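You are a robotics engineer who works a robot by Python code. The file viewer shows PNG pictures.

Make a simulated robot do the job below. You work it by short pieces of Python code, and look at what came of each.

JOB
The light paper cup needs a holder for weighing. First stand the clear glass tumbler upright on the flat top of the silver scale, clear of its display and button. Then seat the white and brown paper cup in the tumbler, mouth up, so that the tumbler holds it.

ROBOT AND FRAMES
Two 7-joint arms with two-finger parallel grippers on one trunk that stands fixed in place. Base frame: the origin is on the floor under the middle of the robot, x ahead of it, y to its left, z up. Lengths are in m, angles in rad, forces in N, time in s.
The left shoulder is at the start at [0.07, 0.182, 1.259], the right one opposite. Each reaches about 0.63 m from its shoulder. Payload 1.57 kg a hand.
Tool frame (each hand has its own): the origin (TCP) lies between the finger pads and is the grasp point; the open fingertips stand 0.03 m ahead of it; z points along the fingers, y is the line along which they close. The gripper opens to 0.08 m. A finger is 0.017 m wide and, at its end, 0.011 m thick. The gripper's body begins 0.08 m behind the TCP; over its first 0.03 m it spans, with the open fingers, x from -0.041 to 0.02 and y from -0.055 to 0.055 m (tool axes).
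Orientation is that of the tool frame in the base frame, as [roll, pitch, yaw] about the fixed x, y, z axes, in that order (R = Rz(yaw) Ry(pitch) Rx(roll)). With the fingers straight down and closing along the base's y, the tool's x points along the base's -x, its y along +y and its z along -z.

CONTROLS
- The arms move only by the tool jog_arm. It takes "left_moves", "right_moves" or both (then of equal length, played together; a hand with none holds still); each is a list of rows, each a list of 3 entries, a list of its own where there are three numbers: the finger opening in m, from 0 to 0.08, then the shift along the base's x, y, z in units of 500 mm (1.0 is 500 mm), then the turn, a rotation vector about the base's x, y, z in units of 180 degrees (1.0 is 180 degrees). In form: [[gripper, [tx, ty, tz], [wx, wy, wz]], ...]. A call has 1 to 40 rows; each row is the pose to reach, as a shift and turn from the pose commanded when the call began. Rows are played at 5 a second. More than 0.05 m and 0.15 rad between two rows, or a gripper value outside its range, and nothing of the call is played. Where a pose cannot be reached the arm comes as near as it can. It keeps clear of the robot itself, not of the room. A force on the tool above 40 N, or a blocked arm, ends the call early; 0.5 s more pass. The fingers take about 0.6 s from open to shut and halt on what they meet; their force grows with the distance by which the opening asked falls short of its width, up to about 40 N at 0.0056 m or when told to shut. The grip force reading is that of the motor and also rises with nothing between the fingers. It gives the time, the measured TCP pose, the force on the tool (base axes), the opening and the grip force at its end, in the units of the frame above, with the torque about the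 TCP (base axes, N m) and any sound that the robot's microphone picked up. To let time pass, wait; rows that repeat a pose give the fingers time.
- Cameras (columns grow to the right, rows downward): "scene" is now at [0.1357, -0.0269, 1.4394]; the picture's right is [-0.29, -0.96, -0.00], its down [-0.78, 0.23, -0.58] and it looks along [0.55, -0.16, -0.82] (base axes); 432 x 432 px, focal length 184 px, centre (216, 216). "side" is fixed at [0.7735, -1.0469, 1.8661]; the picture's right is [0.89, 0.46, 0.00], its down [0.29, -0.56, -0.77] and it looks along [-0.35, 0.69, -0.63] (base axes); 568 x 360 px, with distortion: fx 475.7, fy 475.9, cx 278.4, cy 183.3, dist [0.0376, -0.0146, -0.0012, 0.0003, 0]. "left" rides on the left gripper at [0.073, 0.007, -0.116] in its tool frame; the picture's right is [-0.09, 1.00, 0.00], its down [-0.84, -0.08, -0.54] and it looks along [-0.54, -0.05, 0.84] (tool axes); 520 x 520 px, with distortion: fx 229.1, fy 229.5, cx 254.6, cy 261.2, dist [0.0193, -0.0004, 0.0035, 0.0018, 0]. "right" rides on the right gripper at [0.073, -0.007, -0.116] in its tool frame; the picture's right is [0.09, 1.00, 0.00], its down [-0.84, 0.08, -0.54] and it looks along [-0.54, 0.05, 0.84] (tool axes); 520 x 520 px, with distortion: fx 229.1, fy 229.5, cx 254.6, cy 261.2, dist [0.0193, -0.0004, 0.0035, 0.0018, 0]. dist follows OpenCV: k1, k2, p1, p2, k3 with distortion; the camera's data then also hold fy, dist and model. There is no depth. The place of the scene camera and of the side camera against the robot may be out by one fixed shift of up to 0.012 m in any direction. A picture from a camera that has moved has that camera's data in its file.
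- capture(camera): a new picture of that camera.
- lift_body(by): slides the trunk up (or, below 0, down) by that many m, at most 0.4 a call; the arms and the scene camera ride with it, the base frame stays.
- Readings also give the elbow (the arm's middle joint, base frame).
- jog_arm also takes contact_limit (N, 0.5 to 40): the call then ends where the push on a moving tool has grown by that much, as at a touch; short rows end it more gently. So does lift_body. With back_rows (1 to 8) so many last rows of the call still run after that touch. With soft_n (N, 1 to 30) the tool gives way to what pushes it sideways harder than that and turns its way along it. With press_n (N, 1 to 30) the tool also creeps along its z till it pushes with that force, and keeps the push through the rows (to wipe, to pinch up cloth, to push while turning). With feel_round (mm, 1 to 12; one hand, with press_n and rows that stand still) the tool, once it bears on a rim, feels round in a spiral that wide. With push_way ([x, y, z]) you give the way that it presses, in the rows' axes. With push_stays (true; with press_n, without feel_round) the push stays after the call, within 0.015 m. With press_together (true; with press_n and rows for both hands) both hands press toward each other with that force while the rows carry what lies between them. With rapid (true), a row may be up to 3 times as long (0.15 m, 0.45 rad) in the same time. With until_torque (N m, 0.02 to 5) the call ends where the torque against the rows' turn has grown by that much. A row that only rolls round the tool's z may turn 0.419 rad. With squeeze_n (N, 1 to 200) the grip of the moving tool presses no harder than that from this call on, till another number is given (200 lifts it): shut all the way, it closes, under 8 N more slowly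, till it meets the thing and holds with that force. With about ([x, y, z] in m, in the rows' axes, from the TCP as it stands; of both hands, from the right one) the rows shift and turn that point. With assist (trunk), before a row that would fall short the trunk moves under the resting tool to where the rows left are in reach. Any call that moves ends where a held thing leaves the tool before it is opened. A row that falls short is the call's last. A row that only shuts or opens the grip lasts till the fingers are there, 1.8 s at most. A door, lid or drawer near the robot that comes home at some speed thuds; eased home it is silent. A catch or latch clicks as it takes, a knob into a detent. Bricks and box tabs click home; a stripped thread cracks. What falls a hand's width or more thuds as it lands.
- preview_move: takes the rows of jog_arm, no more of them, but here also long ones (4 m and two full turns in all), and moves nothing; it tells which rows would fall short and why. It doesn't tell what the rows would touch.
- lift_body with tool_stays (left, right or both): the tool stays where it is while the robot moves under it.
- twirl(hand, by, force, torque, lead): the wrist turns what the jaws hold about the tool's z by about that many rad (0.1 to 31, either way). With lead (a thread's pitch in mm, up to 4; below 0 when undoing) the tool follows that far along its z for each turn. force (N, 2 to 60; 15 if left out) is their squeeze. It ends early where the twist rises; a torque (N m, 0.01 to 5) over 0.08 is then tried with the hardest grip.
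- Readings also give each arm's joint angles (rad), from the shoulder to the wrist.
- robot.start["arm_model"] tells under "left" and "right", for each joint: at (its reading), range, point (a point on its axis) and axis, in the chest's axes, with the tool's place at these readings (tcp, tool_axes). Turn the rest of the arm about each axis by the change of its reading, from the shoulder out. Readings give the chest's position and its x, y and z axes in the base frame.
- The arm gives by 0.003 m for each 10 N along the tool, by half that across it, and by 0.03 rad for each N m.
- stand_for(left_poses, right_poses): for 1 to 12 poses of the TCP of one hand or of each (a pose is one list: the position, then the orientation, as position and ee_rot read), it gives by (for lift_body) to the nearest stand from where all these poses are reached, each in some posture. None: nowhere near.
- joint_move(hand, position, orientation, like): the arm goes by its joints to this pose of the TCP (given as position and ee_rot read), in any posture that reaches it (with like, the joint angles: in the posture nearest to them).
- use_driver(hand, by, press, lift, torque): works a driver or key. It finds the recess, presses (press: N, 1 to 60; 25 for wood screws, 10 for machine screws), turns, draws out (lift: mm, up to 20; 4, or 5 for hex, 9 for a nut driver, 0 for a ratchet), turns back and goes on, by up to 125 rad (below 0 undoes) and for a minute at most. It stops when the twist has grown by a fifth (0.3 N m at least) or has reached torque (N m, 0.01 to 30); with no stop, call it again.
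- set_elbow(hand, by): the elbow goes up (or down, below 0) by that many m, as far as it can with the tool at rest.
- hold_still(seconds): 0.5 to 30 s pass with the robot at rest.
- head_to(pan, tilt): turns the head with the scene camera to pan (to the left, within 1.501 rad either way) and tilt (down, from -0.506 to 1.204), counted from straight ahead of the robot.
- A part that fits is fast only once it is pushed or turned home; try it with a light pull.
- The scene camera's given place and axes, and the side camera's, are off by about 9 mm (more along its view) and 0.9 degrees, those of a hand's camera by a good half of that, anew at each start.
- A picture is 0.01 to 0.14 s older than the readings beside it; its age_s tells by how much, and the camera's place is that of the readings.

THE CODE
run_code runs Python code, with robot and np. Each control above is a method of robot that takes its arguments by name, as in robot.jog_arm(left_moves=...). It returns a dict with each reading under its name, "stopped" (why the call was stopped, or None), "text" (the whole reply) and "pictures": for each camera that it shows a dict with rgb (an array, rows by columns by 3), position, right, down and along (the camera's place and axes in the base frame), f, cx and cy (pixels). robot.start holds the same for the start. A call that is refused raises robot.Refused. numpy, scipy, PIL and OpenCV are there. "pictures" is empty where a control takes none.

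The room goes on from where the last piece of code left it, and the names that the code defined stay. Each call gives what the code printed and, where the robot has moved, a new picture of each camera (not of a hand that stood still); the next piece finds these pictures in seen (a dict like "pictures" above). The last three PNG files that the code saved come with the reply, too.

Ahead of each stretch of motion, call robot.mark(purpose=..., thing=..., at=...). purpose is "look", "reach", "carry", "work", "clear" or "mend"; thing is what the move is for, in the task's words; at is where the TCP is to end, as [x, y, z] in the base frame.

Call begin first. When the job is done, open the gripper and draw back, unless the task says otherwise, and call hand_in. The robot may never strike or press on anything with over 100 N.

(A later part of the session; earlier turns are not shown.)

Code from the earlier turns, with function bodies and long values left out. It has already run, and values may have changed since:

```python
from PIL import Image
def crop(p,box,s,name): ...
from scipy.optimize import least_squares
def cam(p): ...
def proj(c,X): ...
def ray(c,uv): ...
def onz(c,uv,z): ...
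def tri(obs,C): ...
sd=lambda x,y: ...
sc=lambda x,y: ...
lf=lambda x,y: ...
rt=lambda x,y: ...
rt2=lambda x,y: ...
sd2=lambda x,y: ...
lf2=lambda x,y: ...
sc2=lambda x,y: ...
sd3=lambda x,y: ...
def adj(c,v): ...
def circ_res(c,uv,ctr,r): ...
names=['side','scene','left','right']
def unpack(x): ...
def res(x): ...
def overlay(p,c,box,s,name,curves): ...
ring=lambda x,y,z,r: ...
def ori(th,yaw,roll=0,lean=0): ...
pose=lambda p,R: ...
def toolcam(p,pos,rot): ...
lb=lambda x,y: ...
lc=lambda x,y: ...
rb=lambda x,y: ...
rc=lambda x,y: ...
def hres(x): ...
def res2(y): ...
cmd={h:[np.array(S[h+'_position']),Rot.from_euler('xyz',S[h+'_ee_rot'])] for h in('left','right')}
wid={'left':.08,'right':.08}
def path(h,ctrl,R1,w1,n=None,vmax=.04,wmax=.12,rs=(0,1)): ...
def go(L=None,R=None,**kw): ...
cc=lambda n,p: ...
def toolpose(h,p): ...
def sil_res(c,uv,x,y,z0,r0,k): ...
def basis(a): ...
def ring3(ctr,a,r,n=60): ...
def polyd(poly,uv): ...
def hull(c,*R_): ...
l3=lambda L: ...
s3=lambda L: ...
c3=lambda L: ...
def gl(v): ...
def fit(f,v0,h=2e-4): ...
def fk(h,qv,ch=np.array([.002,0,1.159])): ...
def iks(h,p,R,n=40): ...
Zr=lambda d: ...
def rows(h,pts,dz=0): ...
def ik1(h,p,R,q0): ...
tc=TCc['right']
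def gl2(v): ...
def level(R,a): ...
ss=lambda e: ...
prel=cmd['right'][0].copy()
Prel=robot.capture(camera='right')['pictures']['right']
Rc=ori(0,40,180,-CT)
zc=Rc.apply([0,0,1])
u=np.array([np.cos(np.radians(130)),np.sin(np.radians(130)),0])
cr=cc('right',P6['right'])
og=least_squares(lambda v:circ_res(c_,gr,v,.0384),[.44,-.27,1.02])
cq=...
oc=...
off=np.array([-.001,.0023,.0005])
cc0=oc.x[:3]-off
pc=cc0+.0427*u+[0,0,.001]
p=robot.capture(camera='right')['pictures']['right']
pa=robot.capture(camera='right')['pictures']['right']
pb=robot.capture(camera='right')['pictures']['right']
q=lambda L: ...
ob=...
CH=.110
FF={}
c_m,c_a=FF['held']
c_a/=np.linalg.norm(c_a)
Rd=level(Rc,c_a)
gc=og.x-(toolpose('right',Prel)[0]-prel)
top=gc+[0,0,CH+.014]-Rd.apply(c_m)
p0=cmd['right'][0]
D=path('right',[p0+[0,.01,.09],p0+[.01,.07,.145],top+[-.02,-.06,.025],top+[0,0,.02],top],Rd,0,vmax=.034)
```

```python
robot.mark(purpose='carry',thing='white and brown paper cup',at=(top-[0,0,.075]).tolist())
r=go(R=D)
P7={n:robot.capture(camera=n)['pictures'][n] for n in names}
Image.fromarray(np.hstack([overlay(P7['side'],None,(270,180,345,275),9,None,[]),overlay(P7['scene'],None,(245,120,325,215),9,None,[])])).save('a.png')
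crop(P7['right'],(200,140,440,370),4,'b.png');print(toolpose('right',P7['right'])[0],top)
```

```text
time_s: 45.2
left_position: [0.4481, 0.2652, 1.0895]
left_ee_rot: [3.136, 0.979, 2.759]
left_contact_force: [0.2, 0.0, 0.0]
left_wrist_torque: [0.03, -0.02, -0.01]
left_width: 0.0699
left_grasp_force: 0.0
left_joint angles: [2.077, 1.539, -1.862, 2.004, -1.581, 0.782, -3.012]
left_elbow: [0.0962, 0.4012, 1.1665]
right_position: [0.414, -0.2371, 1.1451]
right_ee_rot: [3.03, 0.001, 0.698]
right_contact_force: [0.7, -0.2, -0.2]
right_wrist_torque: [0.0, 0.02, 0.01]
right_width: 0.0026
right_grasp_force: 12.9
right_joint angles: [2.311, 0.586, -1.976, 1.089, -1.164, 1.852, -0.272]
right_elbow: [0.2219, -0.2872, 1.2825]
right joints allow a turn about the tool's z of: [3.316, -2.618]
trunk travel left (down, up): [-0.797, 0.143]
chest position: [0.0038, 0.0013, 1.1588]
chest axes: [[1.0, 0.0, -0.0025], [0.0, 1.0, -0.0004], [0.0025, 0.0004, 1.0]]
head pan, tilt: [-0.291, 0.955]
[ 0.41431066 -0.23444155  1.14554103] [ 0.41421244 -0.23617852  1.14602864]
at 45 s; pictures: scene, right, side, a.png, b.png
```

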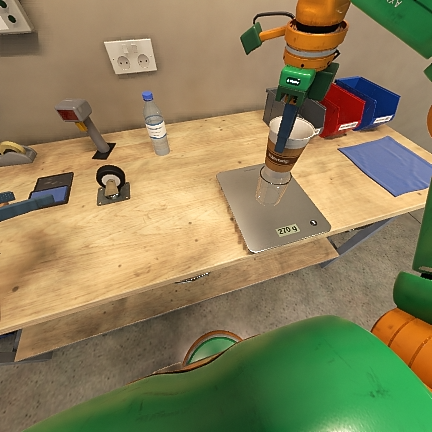

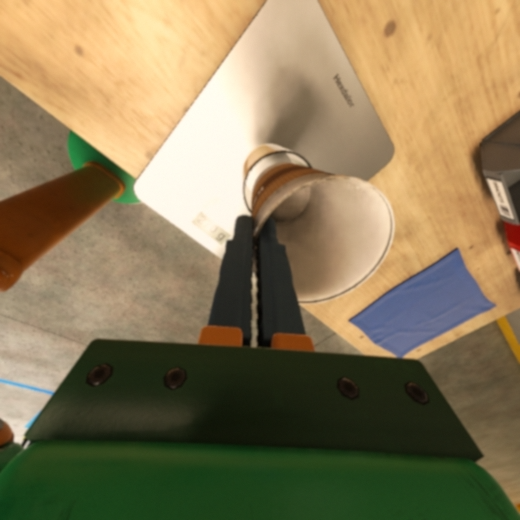

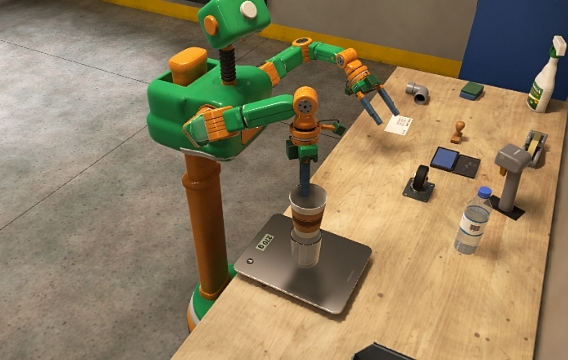

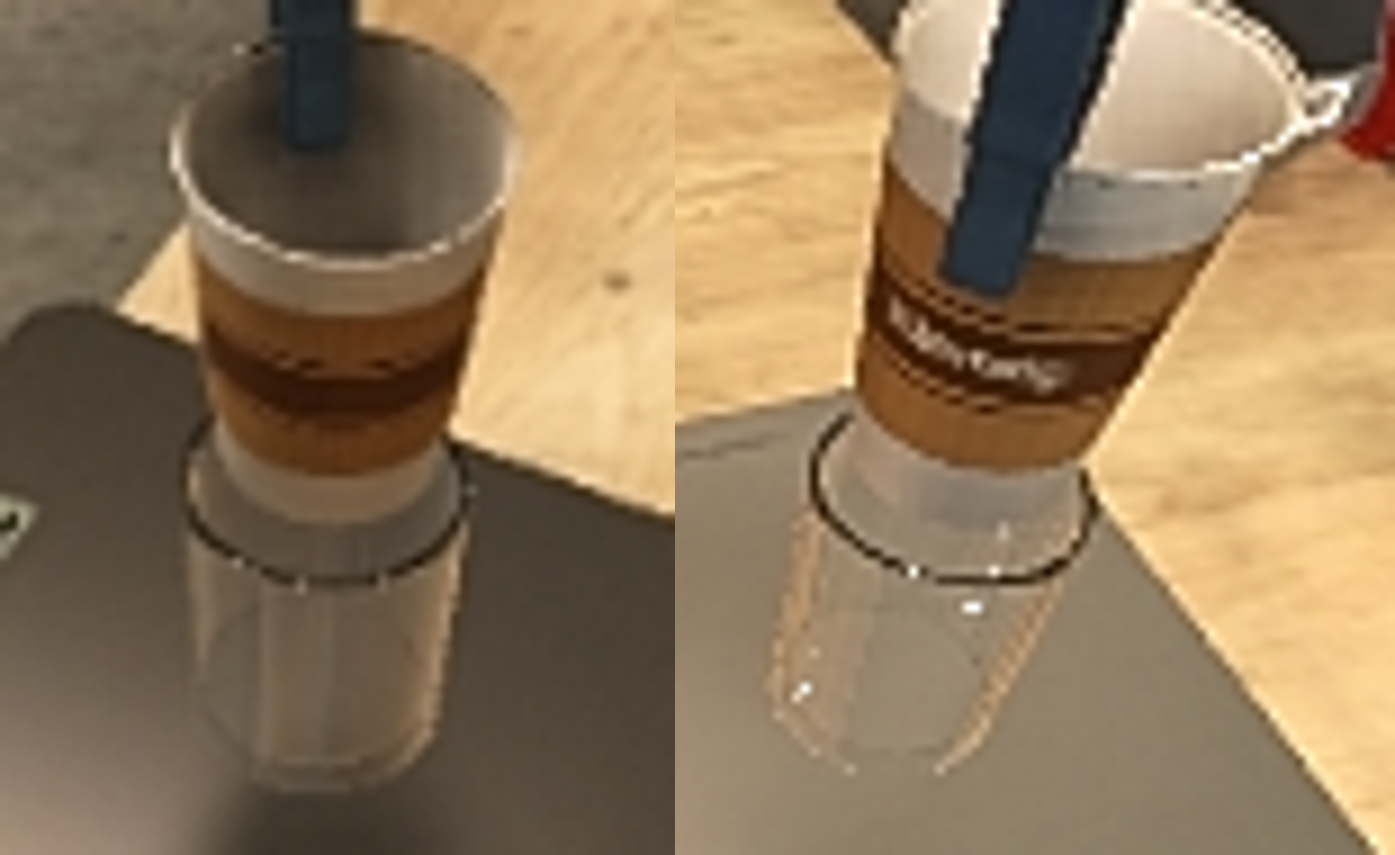

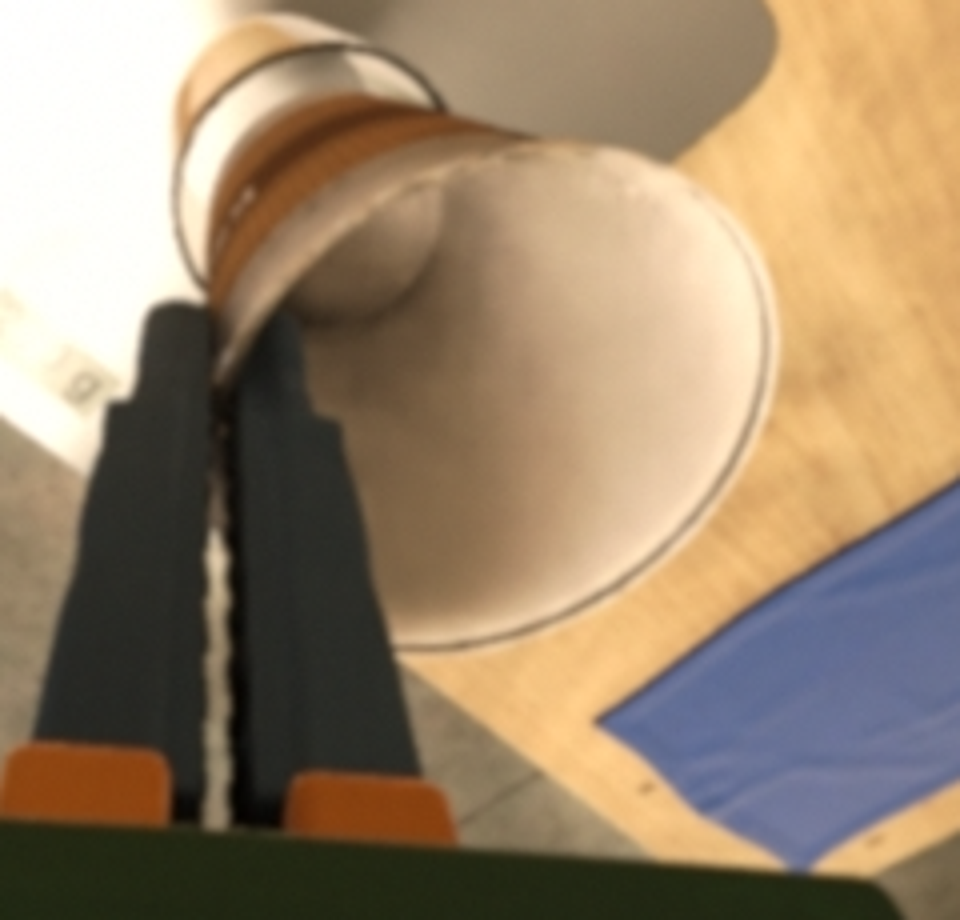

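```python
robot.mark(purpose='carry',thing='white and brown paper cup',at=(top-[0,0,.075]).tolist())
r=go(R=[(0,top-[0,0,d],Rd) for d in np.r_[np.arange(.005,.0605,.005),.064,.067,np.arange(.069,.092,.0015)]],contact_limit=2.0)
P8={n:robot.capture(camera=n)['pictures'][n] for n in names}
Image.fromarray(np.hstack([overlay(P8['side'],None,(250,180,345,275),8,None,[]),overlay(P8['scene'],None,(240,145,325,240),8,None,[])])).save('a.png')
crop(P8['right'],(200,140,440,370),4,'b.png');print(top[2]-r['right_position'][2])
```

```text
time_s: 48.6
left_position: [0.4483, 0.2653, 1.0893]
left_ee_rot: [3.136, 0.979, 2.759]
left_contact_force: [0.8, -0.7, 1.1]
left_wrist_torque: [-0.02, 0.02, 0.01]
left_width: 0.0699
left_grasp_force: 0.0
left_joint angles: [2.075, 1.539, -1.862, 2.004, -1.581, 0.782, -3.011]
left_elbow: [0.0962, 0.4012, 1.1665]
right_position: [0.4141, -0.2375, 1.0829]
right_ee_rot: [3.03, 0.002, 0.698]
right_contact_force: [-0.4, -0.5, 0.0]
right_wrist_torque: [0.01, 0.03, -0.01]
right_width: 0.0026
right_grasp_force: 13.9
right_joint angles: [2.215, 0.717, -2.0, 1.361, -1.227, 1.674, -0.141]
right_elbow: [0.217, -0.31, 1.2576]
right joints allow a turn about the tool's z of: [3.316, -2.793]
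trunk travel left (down, up): [-0.797, 0.143]
chest position: [0.0039, 0.0013, 1.1588]
chest axes: [[1.0, 0.0, -0.0026], [0.0, 1.0, -0.0005], [0.0026, 0.0005, 1.0]]
head pan, tilt: [-0.291, 0.955]
stopped in row 14 (right hand): the force on the tool changed by as much as was asked; the commanded pose now lies on the row's line, as far along as the tool got
0.06312863844101502
at 49 s; pictures: scene, right, side, a.png, b.png
```

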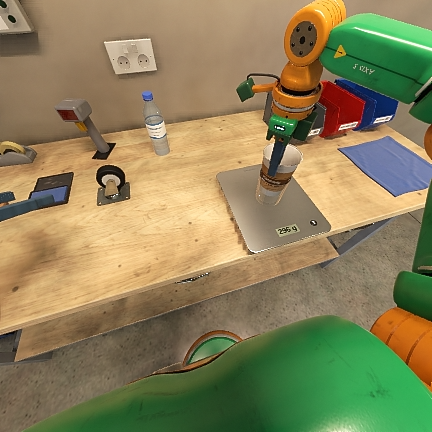

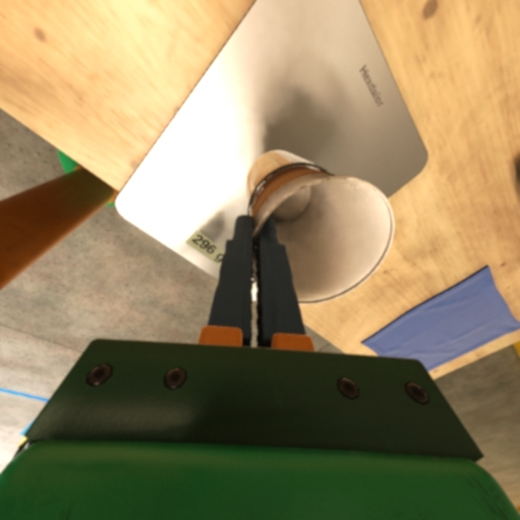

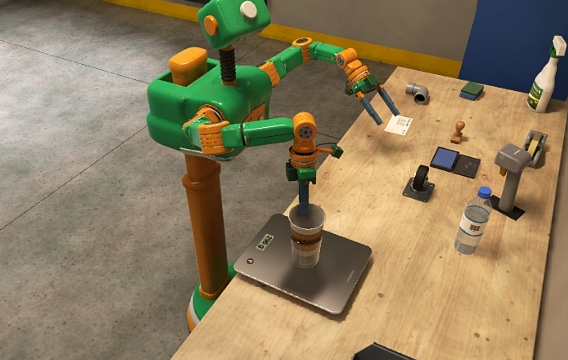

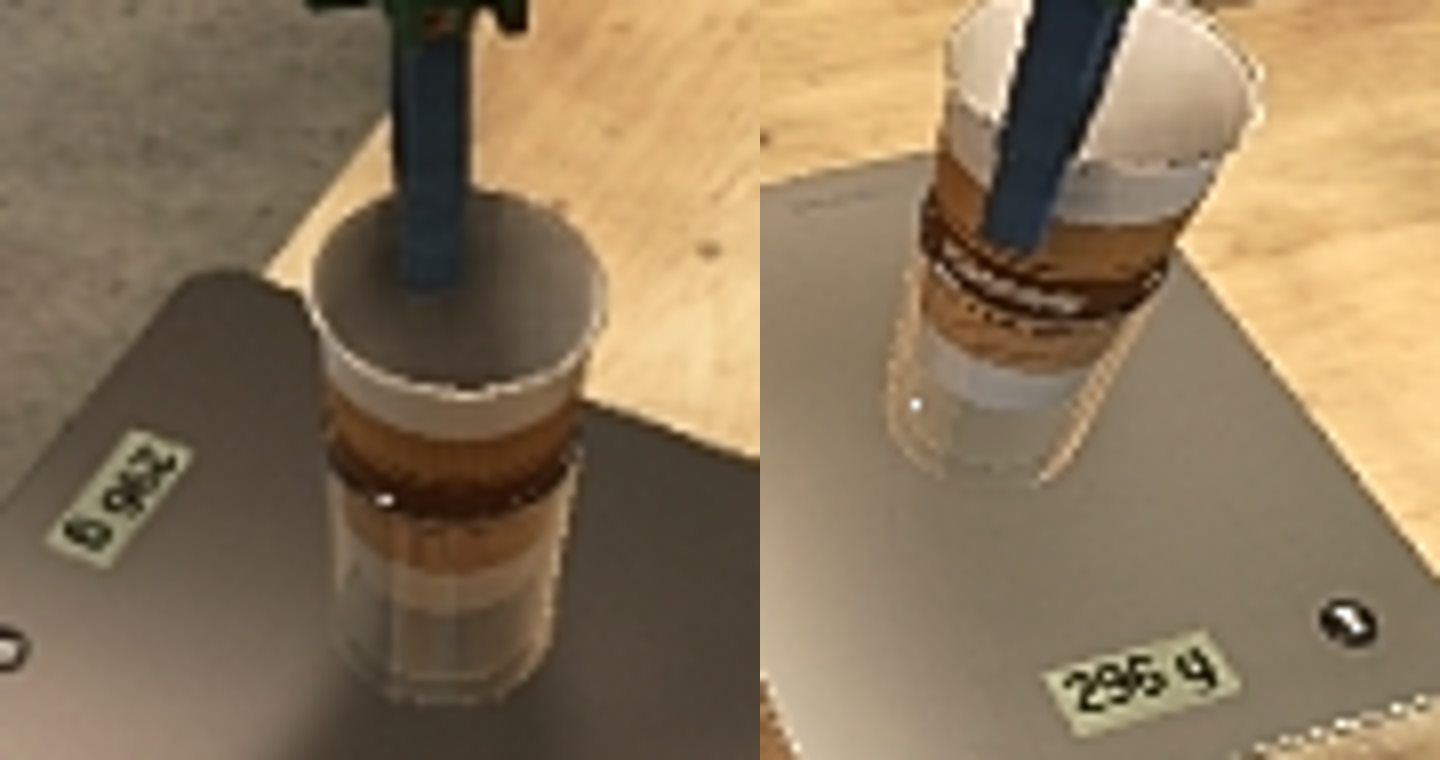

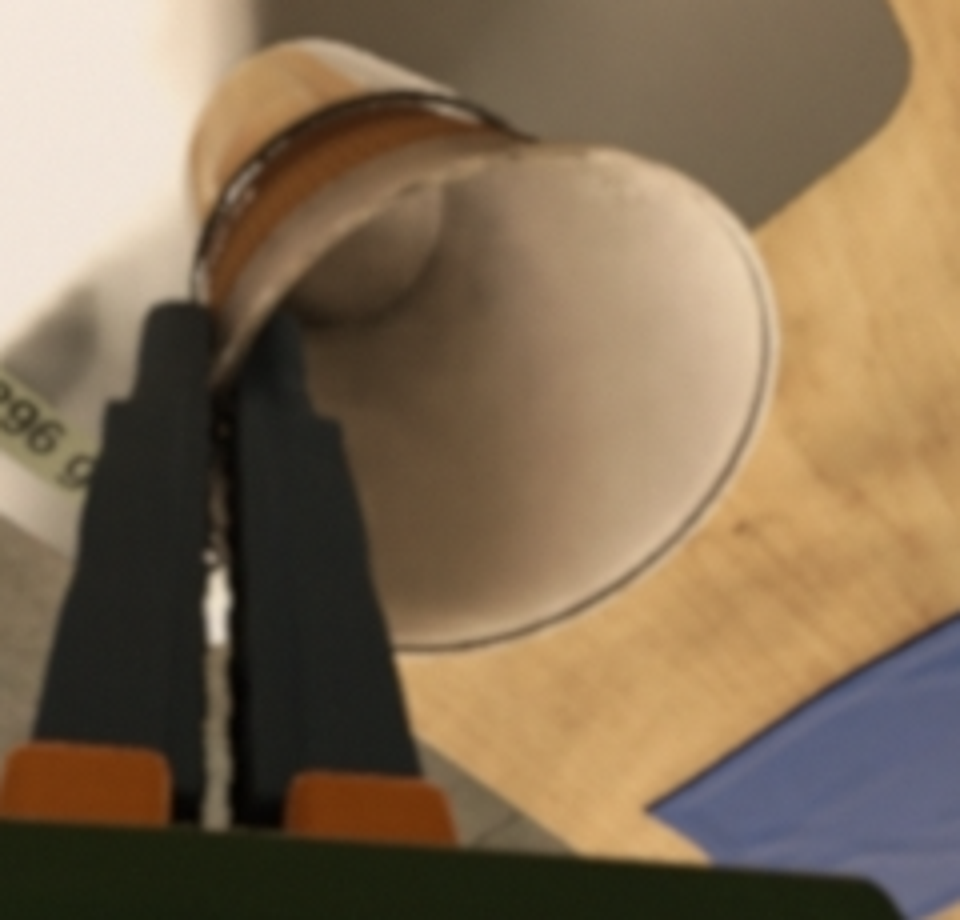

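```python
gr2=q([(199,280),(208,235),(240,183),(290,135),(350,105),(410,94),(465,103),(510,127)])
av=Rd.inv().apply([0,0,-1]);pn=np.array(r['right_position']);m_=Rd.inv().apply(gc-pn)
o4=fit(lambda v:np.r_[polyd(proj(tc,ring3(v,av,.0384,300)),gr2)/.5,(v-m_)@av/.001],m_)
d=o4.x-c_m;print(o4.x,m_,'depth of glass rim under cup rim',d@c_a,'offset world',Rd.apply(d-(d@c_a)*c_a),Rd.apply(d-(d@c_a)*FF['held'][1]))
crop(P8['right'],(240,145,345,225),12,'a.png')
Image.fromarray(np.hstack([overlay(a['side'],None,(283,215,333,275),14,None,[]) for a in(P7,P8)])).save('b.png')
Image.fromarray(np.hstack([overlay(a['scene'],None,(250,155,300,215),14,None,[]) for a in(P7,P8)])).save('c.png')
```

```text
[-0.00091075  0.03419901  0.06733847] [-0.00138741  0.03364292  0.06775536] depth of glass rim under cup rim 0.060392169135372965 offset world [ 8.00932511e-04  1.24033647e-03 -7.54484954e-19] [ 1.21602487e-03  9.27566075e-04 -2.23648193e-06]
at 49 s; pictures: a.png, b.png, c.png
```

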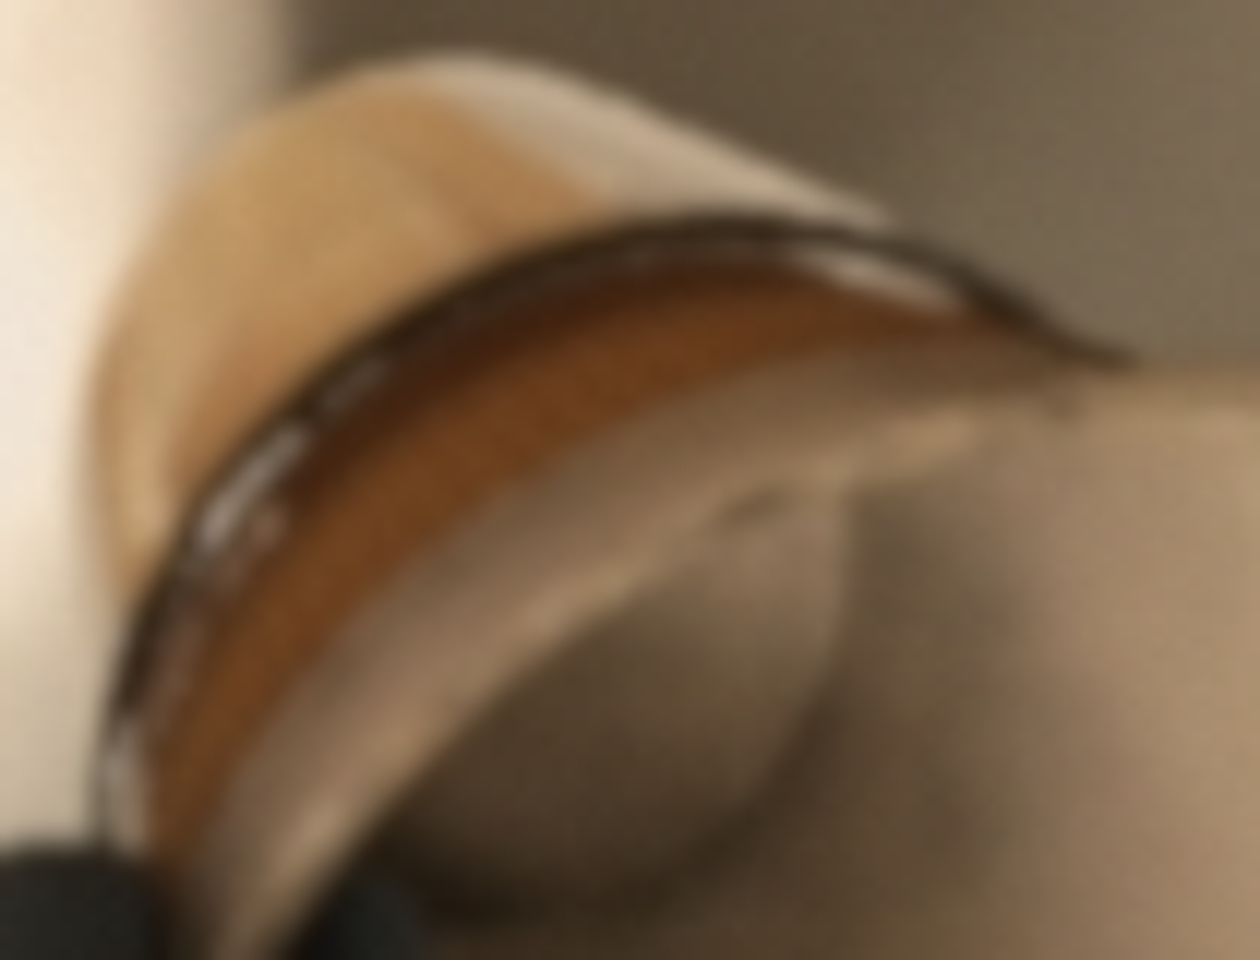

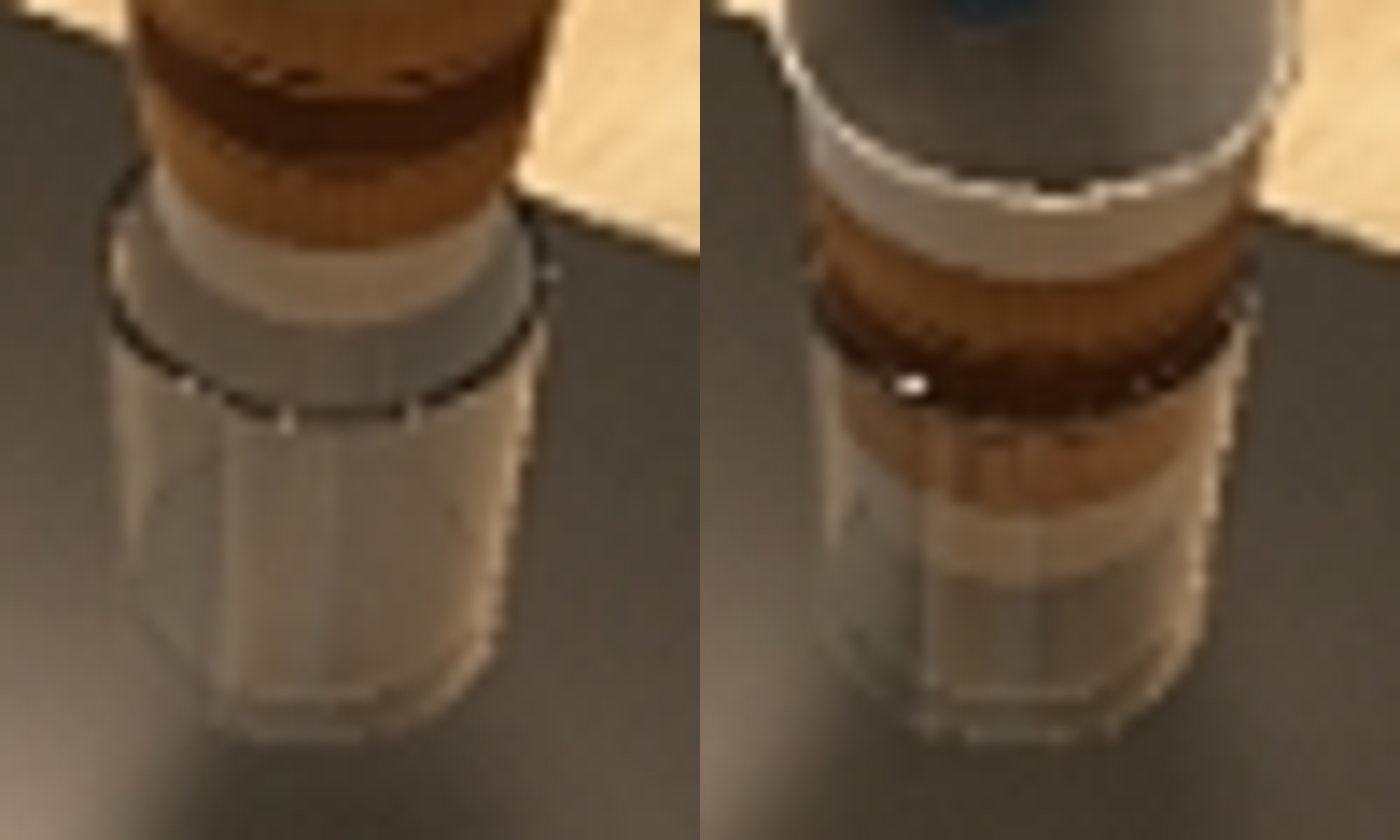

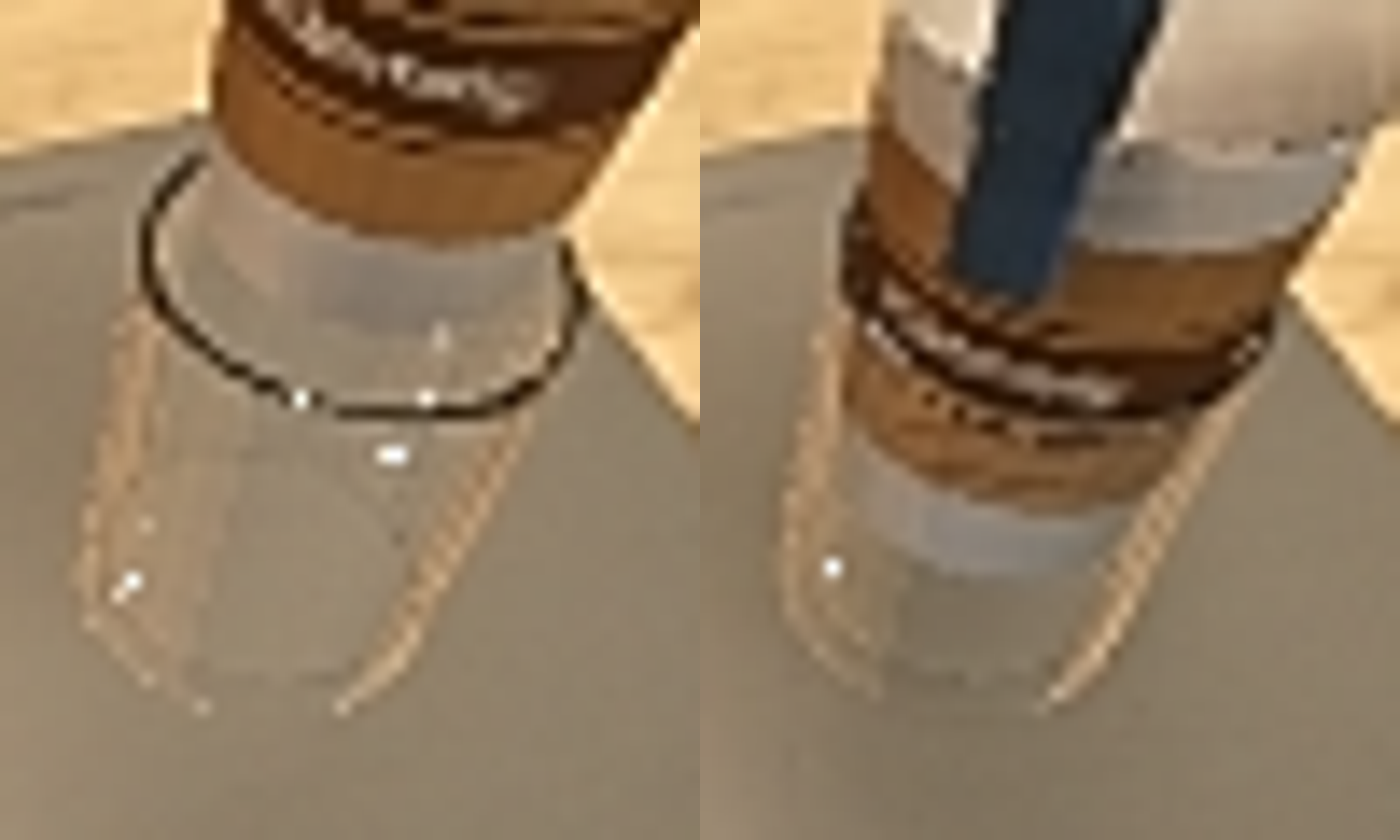

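```python
p0=np.r_[top[:2],r['right_position'][2]];cmd['right']=[p0,Rd]
robot.mark(purpose='carry',thing='white and brown paper cup',at=(p0+[.0008,.0009,-.008]).tolist())
r=go(R=[(0,p0+np.array([.0008,.0009,0])*min(1,d/.0024)-[0,0,d],Rd) for d in np.arange(.0012,.016,.0012)],contact_limit=3.5)
P9={n:robot.capture(camera=n)['pictures'][n] for n in names}
Image.fromarray(np.hstack([overlay(P9['side'],None,(250,180,345,275),8,None,[]),overlay(P9['scene'],None,(240,145,325,240),8,None,[])])).save('a.png')
crop(P9['right'],(200,140,440,370),4,'b.png');print(top[2]-r['right_position'][2])
```

```text
time_s: 49.9
left_position: [0.4482, 0.2652, 1.0894]
left_ee_rot: [3.136, 0.979, 2.759]
left_contact_force: [0.6, -0.5, 0.4]
left_wrist_torque: [0.0, 0.0, 0.02]
left_width: 0.0699
left_grasp_force: 0.1
left_joint angles: [2.075, 1.539, -1.862, 2.004, -1.581, 0.782, -3.012]
left_elbow: [0.0962, 0.4012, 1.1665]
right_position: [0.4142, -0.2363, 1.0817]
right_ee_rot: [3.027, -0.001, 0.698]
right_contact_force: [-1.0, -0.4, 0.3]
right_wrist_torque: [-0.1, -0.04, -0.03]
right_width: 0.0026
right_grasp_force: 14.2
right_joint angles: [2.213, 0.712, -2.0, 1.367, -1.229, 1.669, -0.133]
right_elbow: [0.2193, -0.3086, 1.2583]
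right joints allow a turn about the tool's z of: [3.316, -2.793]
trunk travel left (down, up): [-0.797, 0.143]
chest position: [0.0037, 0.0013, 1.1588]
chest axes: [[1.0, 0.0, -0.0024], [0.0, 1.0, -0.0004], [0.0024, 0.0004, 1.0]]
head pan, tilt: [-0.291, 0.955]
stopped in row 4 (right hand): the force on the tool changed by as much as was asked; the commanded pose now lies on the row's line, as far along as the tool got
0.06432863844101488
at 50 s; pictures: scene, side, a.png, b.png
```

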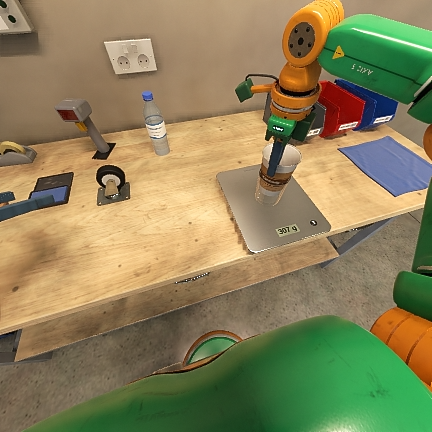

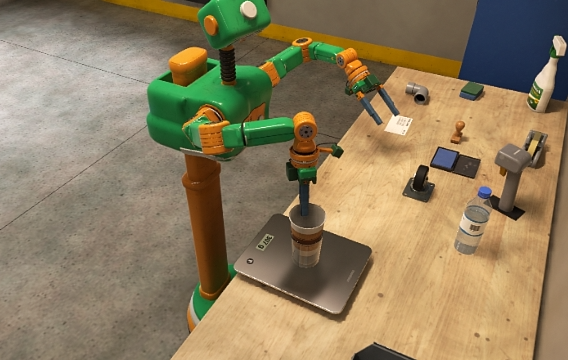

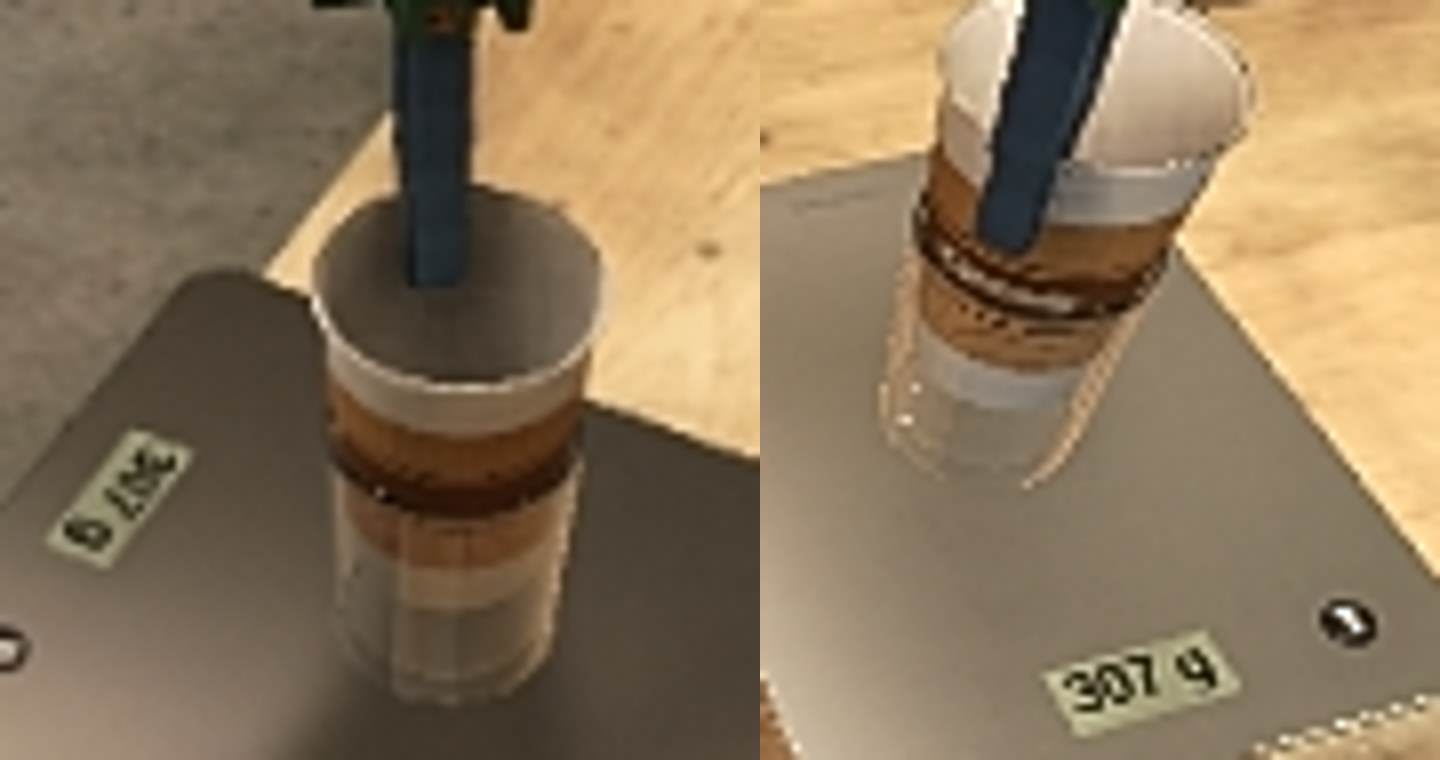

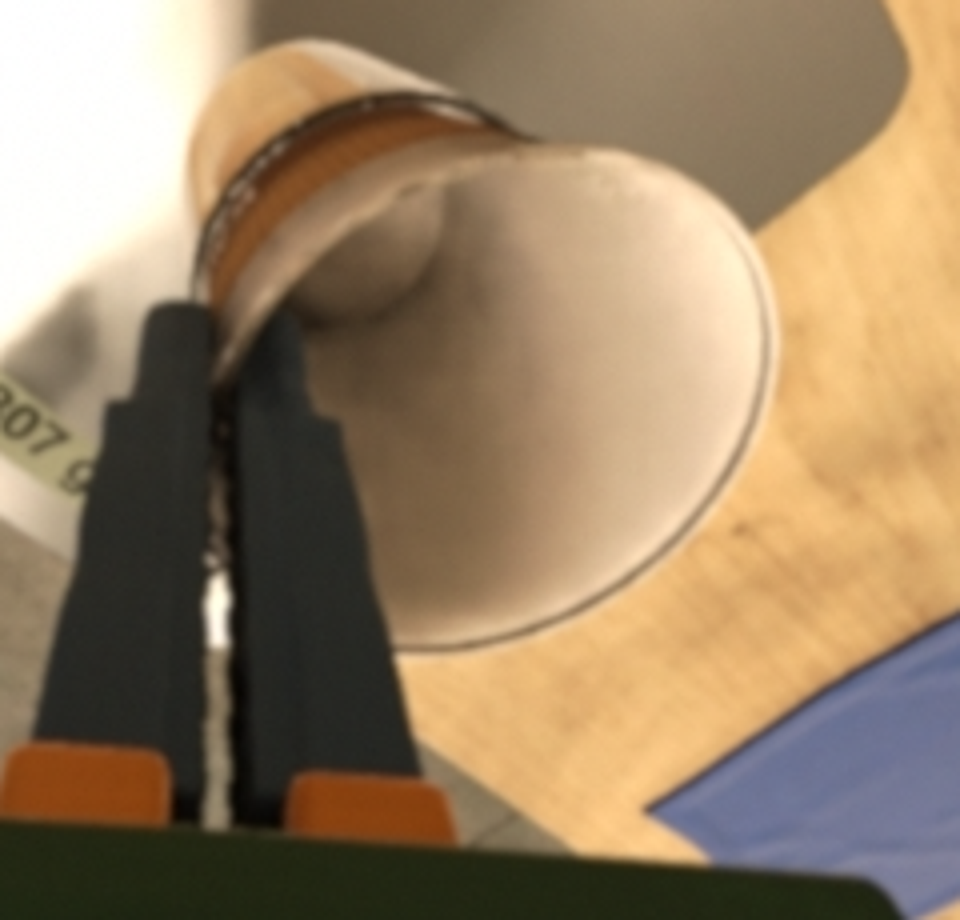

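```python
p0=np.array(r['right_position']);cmd['right']=[p0,Rd];zd=Rd.apply([0,0,1])
pend=np.array([.31,-.25,1.16])
U=[(.024,p0-d*zd,Rd) for d in(.006,.02,.038)]
cmd['right']=[U[-1][1],Rd];wid['right']=.024
V=path('right',[p0-.075*zd,p0-.075*zd,pend],Rd,.08,n=7)[1:];cmd['right']=[p0,Rd]
print(np.array([np.r_[a[0],a[1]] for a in U+V]).round(3))
pv=robot.preview_move(right_moves=rows('right',U+V))['text'];print(pv)
if 'every row' in pv:
    robot.mark(purpose='clear',thing='white and brown paper cup',at=pend.tolist())
    r=go(R=[(.024,p0,Rd)])
    if r['right_width']>.015:r=go(R=U+V)
    PA={n:robot.capture(camera=n)['pictures'][n] for n in names}
    Image.fromarray(np.hstack([overlay(PA['side'],None,(250,180,345,275),8,None,[]),overlay(PA['scene'],None,(240,140,325,235),8,None,[])])).save('a.png')
```

```text
[[ 0.024  0.414 -0.236  1.088]
 [ 0.024  0.413 -0.235  1.102]
 [ 0.024  0.411 -0.233  1.119]
 [ 0.035  0.407 -0.232  1.144]
 [ 0.046  0.386 -0.235  1.155]
 [ 0.058  0.359 -0.24   1.158]
 [ 0.069  0.335 -0.245  1.159]
 [ 0.077  0.317 -0.249  1.16 ]
 [ 0.08   0.31  -0.25   1.16 ]]
every row is in reach
time_s: 50.5
left_position: [0.4482, 0.2653, 1.0895]
left_ee_rot: [3.136, 0.979, 2.759]
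left_contact_force: [0.0, 0.2, -1.3]
left_mean force: [-0.09, -0.1, 0.12]
left_wrist_torque: [-0.03, -0.04, 0.0]
left_width: 0.0699
left_grasp_force: 0.0
left_joint angles: [2.077, 1.539, -1.862, 2.004, -1.581, 0.782, -3.011]
left_elbow: [0.0962, 0.4012, 1.1665]
right_position: [0.4143, -0.2365, 1.0817]
right_ee_rot: [3.027, 0.001, 0.698]
right_contact_force: [-0.6, -0.5, 0.8]
right_mean force: [0.14, -0.26, -0.07]
right_wrist_torque: [0.02, 0.01, -0.05]
right_width: 0.0237
right_grasp_force: 0.0
right_joint angles: [2.211, 0.712, -2.0, 1.365, -1.229, 1.67, -0.134]
right_elbow: [0.2193, -0.3086, 1.2583]
right joints allow a turn about the tool's z of: [3.316, -2.793]
trunk travel left (down, up): [-0.797, 0.143]
chest position: [0.0038, 0.0014, 1.1588]
chest axes: [[1.0, 0.0001, -0.0025], [-0.0001, 1.0, -0.0005], [0.0025, 0.0005, 1.0]]
head pan, tilt: [-0.291, 0.955]
time_s: 52.6
left_position: [0.4481, 0.265, 1.0894]
left_ee_rot: [3.136, 0.979, 2.759]
left_contact_force: [0.3, -0.6, -0.5]
left_wrist_torque: [-0.01, 0.04, -0.03]
left_width: 0.0699
left_grasp_force: 0.1
left_joint angles: [2.075, 1.536, -1.864, 2.0, -1.58, 0.778, -3.012]
left_elbow: [0.0971, 0.3988, 1.168]
right_position: [0.3103, -0.2503, 1.1616]
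right_ee_rot: [3.026, -0.003, 0.701]
right_contact_force: [-0.2, -0.8, 0.1]
right_wrist_torque: [-0.01, 0.03, -0.01]
right_width: 0.0799
right_grasp_force: 0.0
right_joint angles: [2.599, 0.946, -1.943, 1.703, -1.047, 1.974, 0.03]
right_elbow: [0.1534, -0.3444, 1.2764]
right joints allow a turn about the tool's z of: [3.142, -2.793]
trunk travel left (down, up): [-0.797, 0.143]
chest position: [0.0023, 0.0004, 1.1593]
chest axes: [[1.0, 0.0, -0.0018], [0.0, 1.0, -0.0004], [0.0018, 0.0004, 1.0]]
head pan, tilt: [-0.291, 0.955]
at 53 s; pictures: scene, right, side, a.png
```

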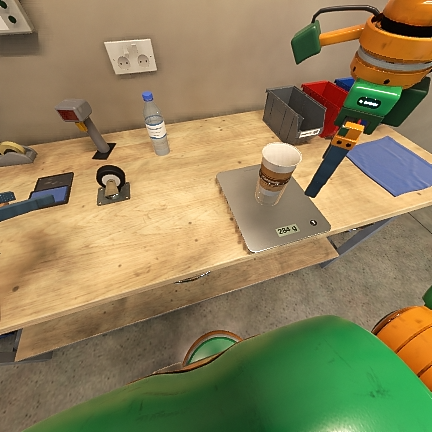

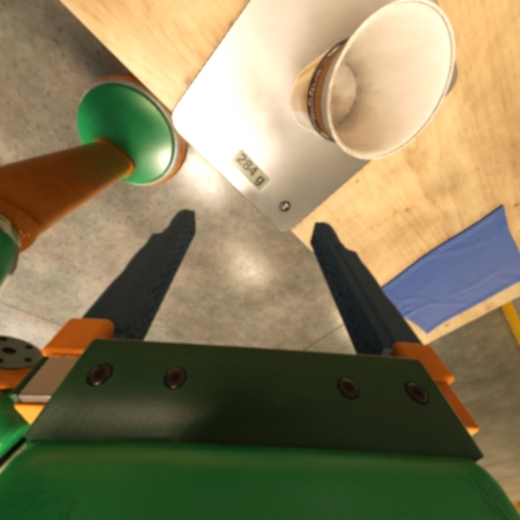

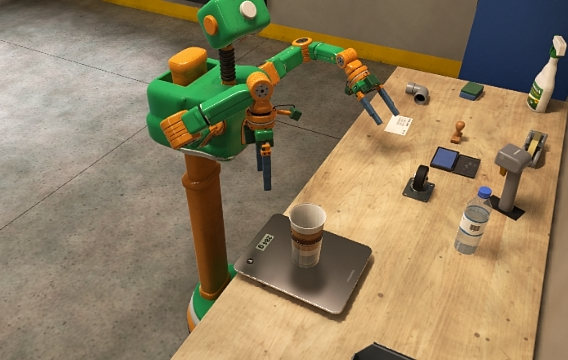

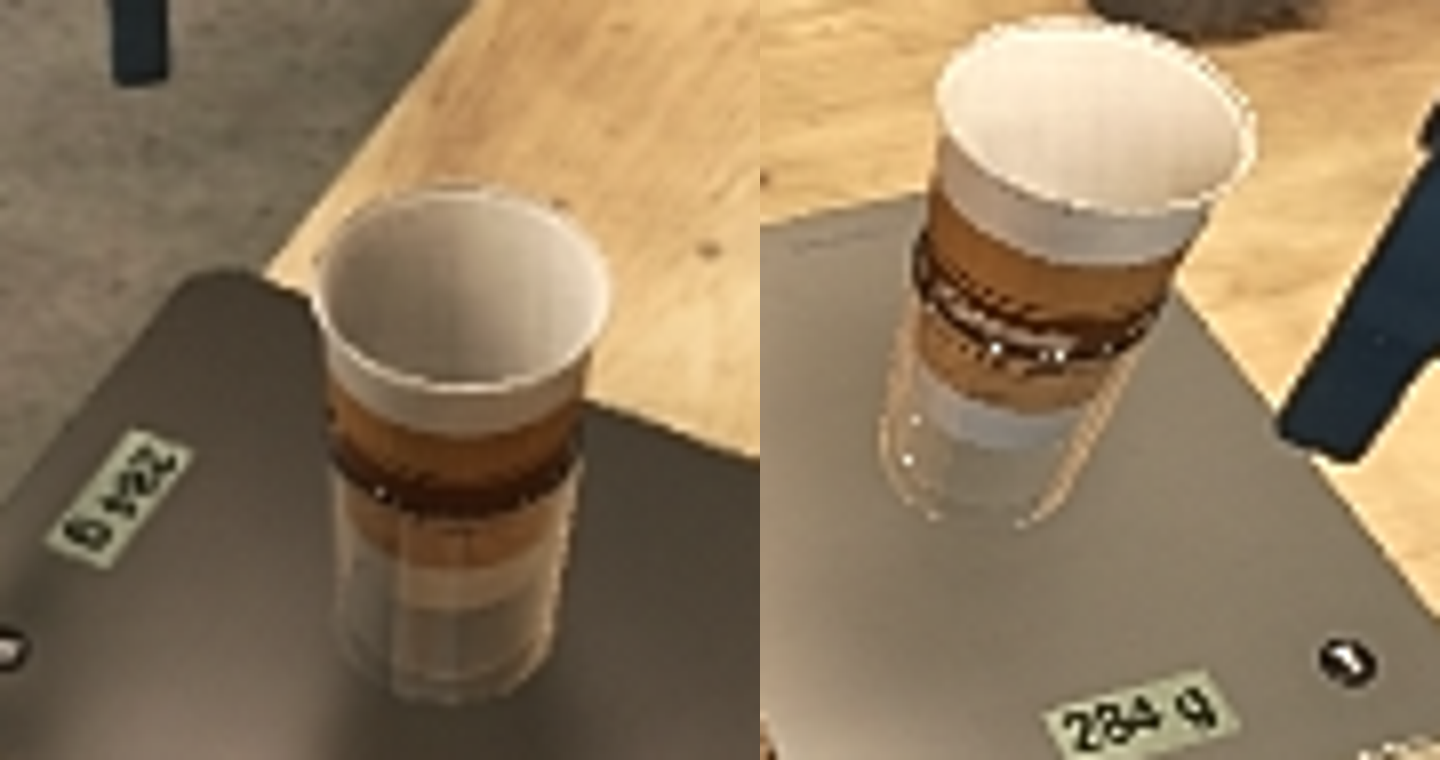

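Request:
hand_in()

```text
Handed in.
```

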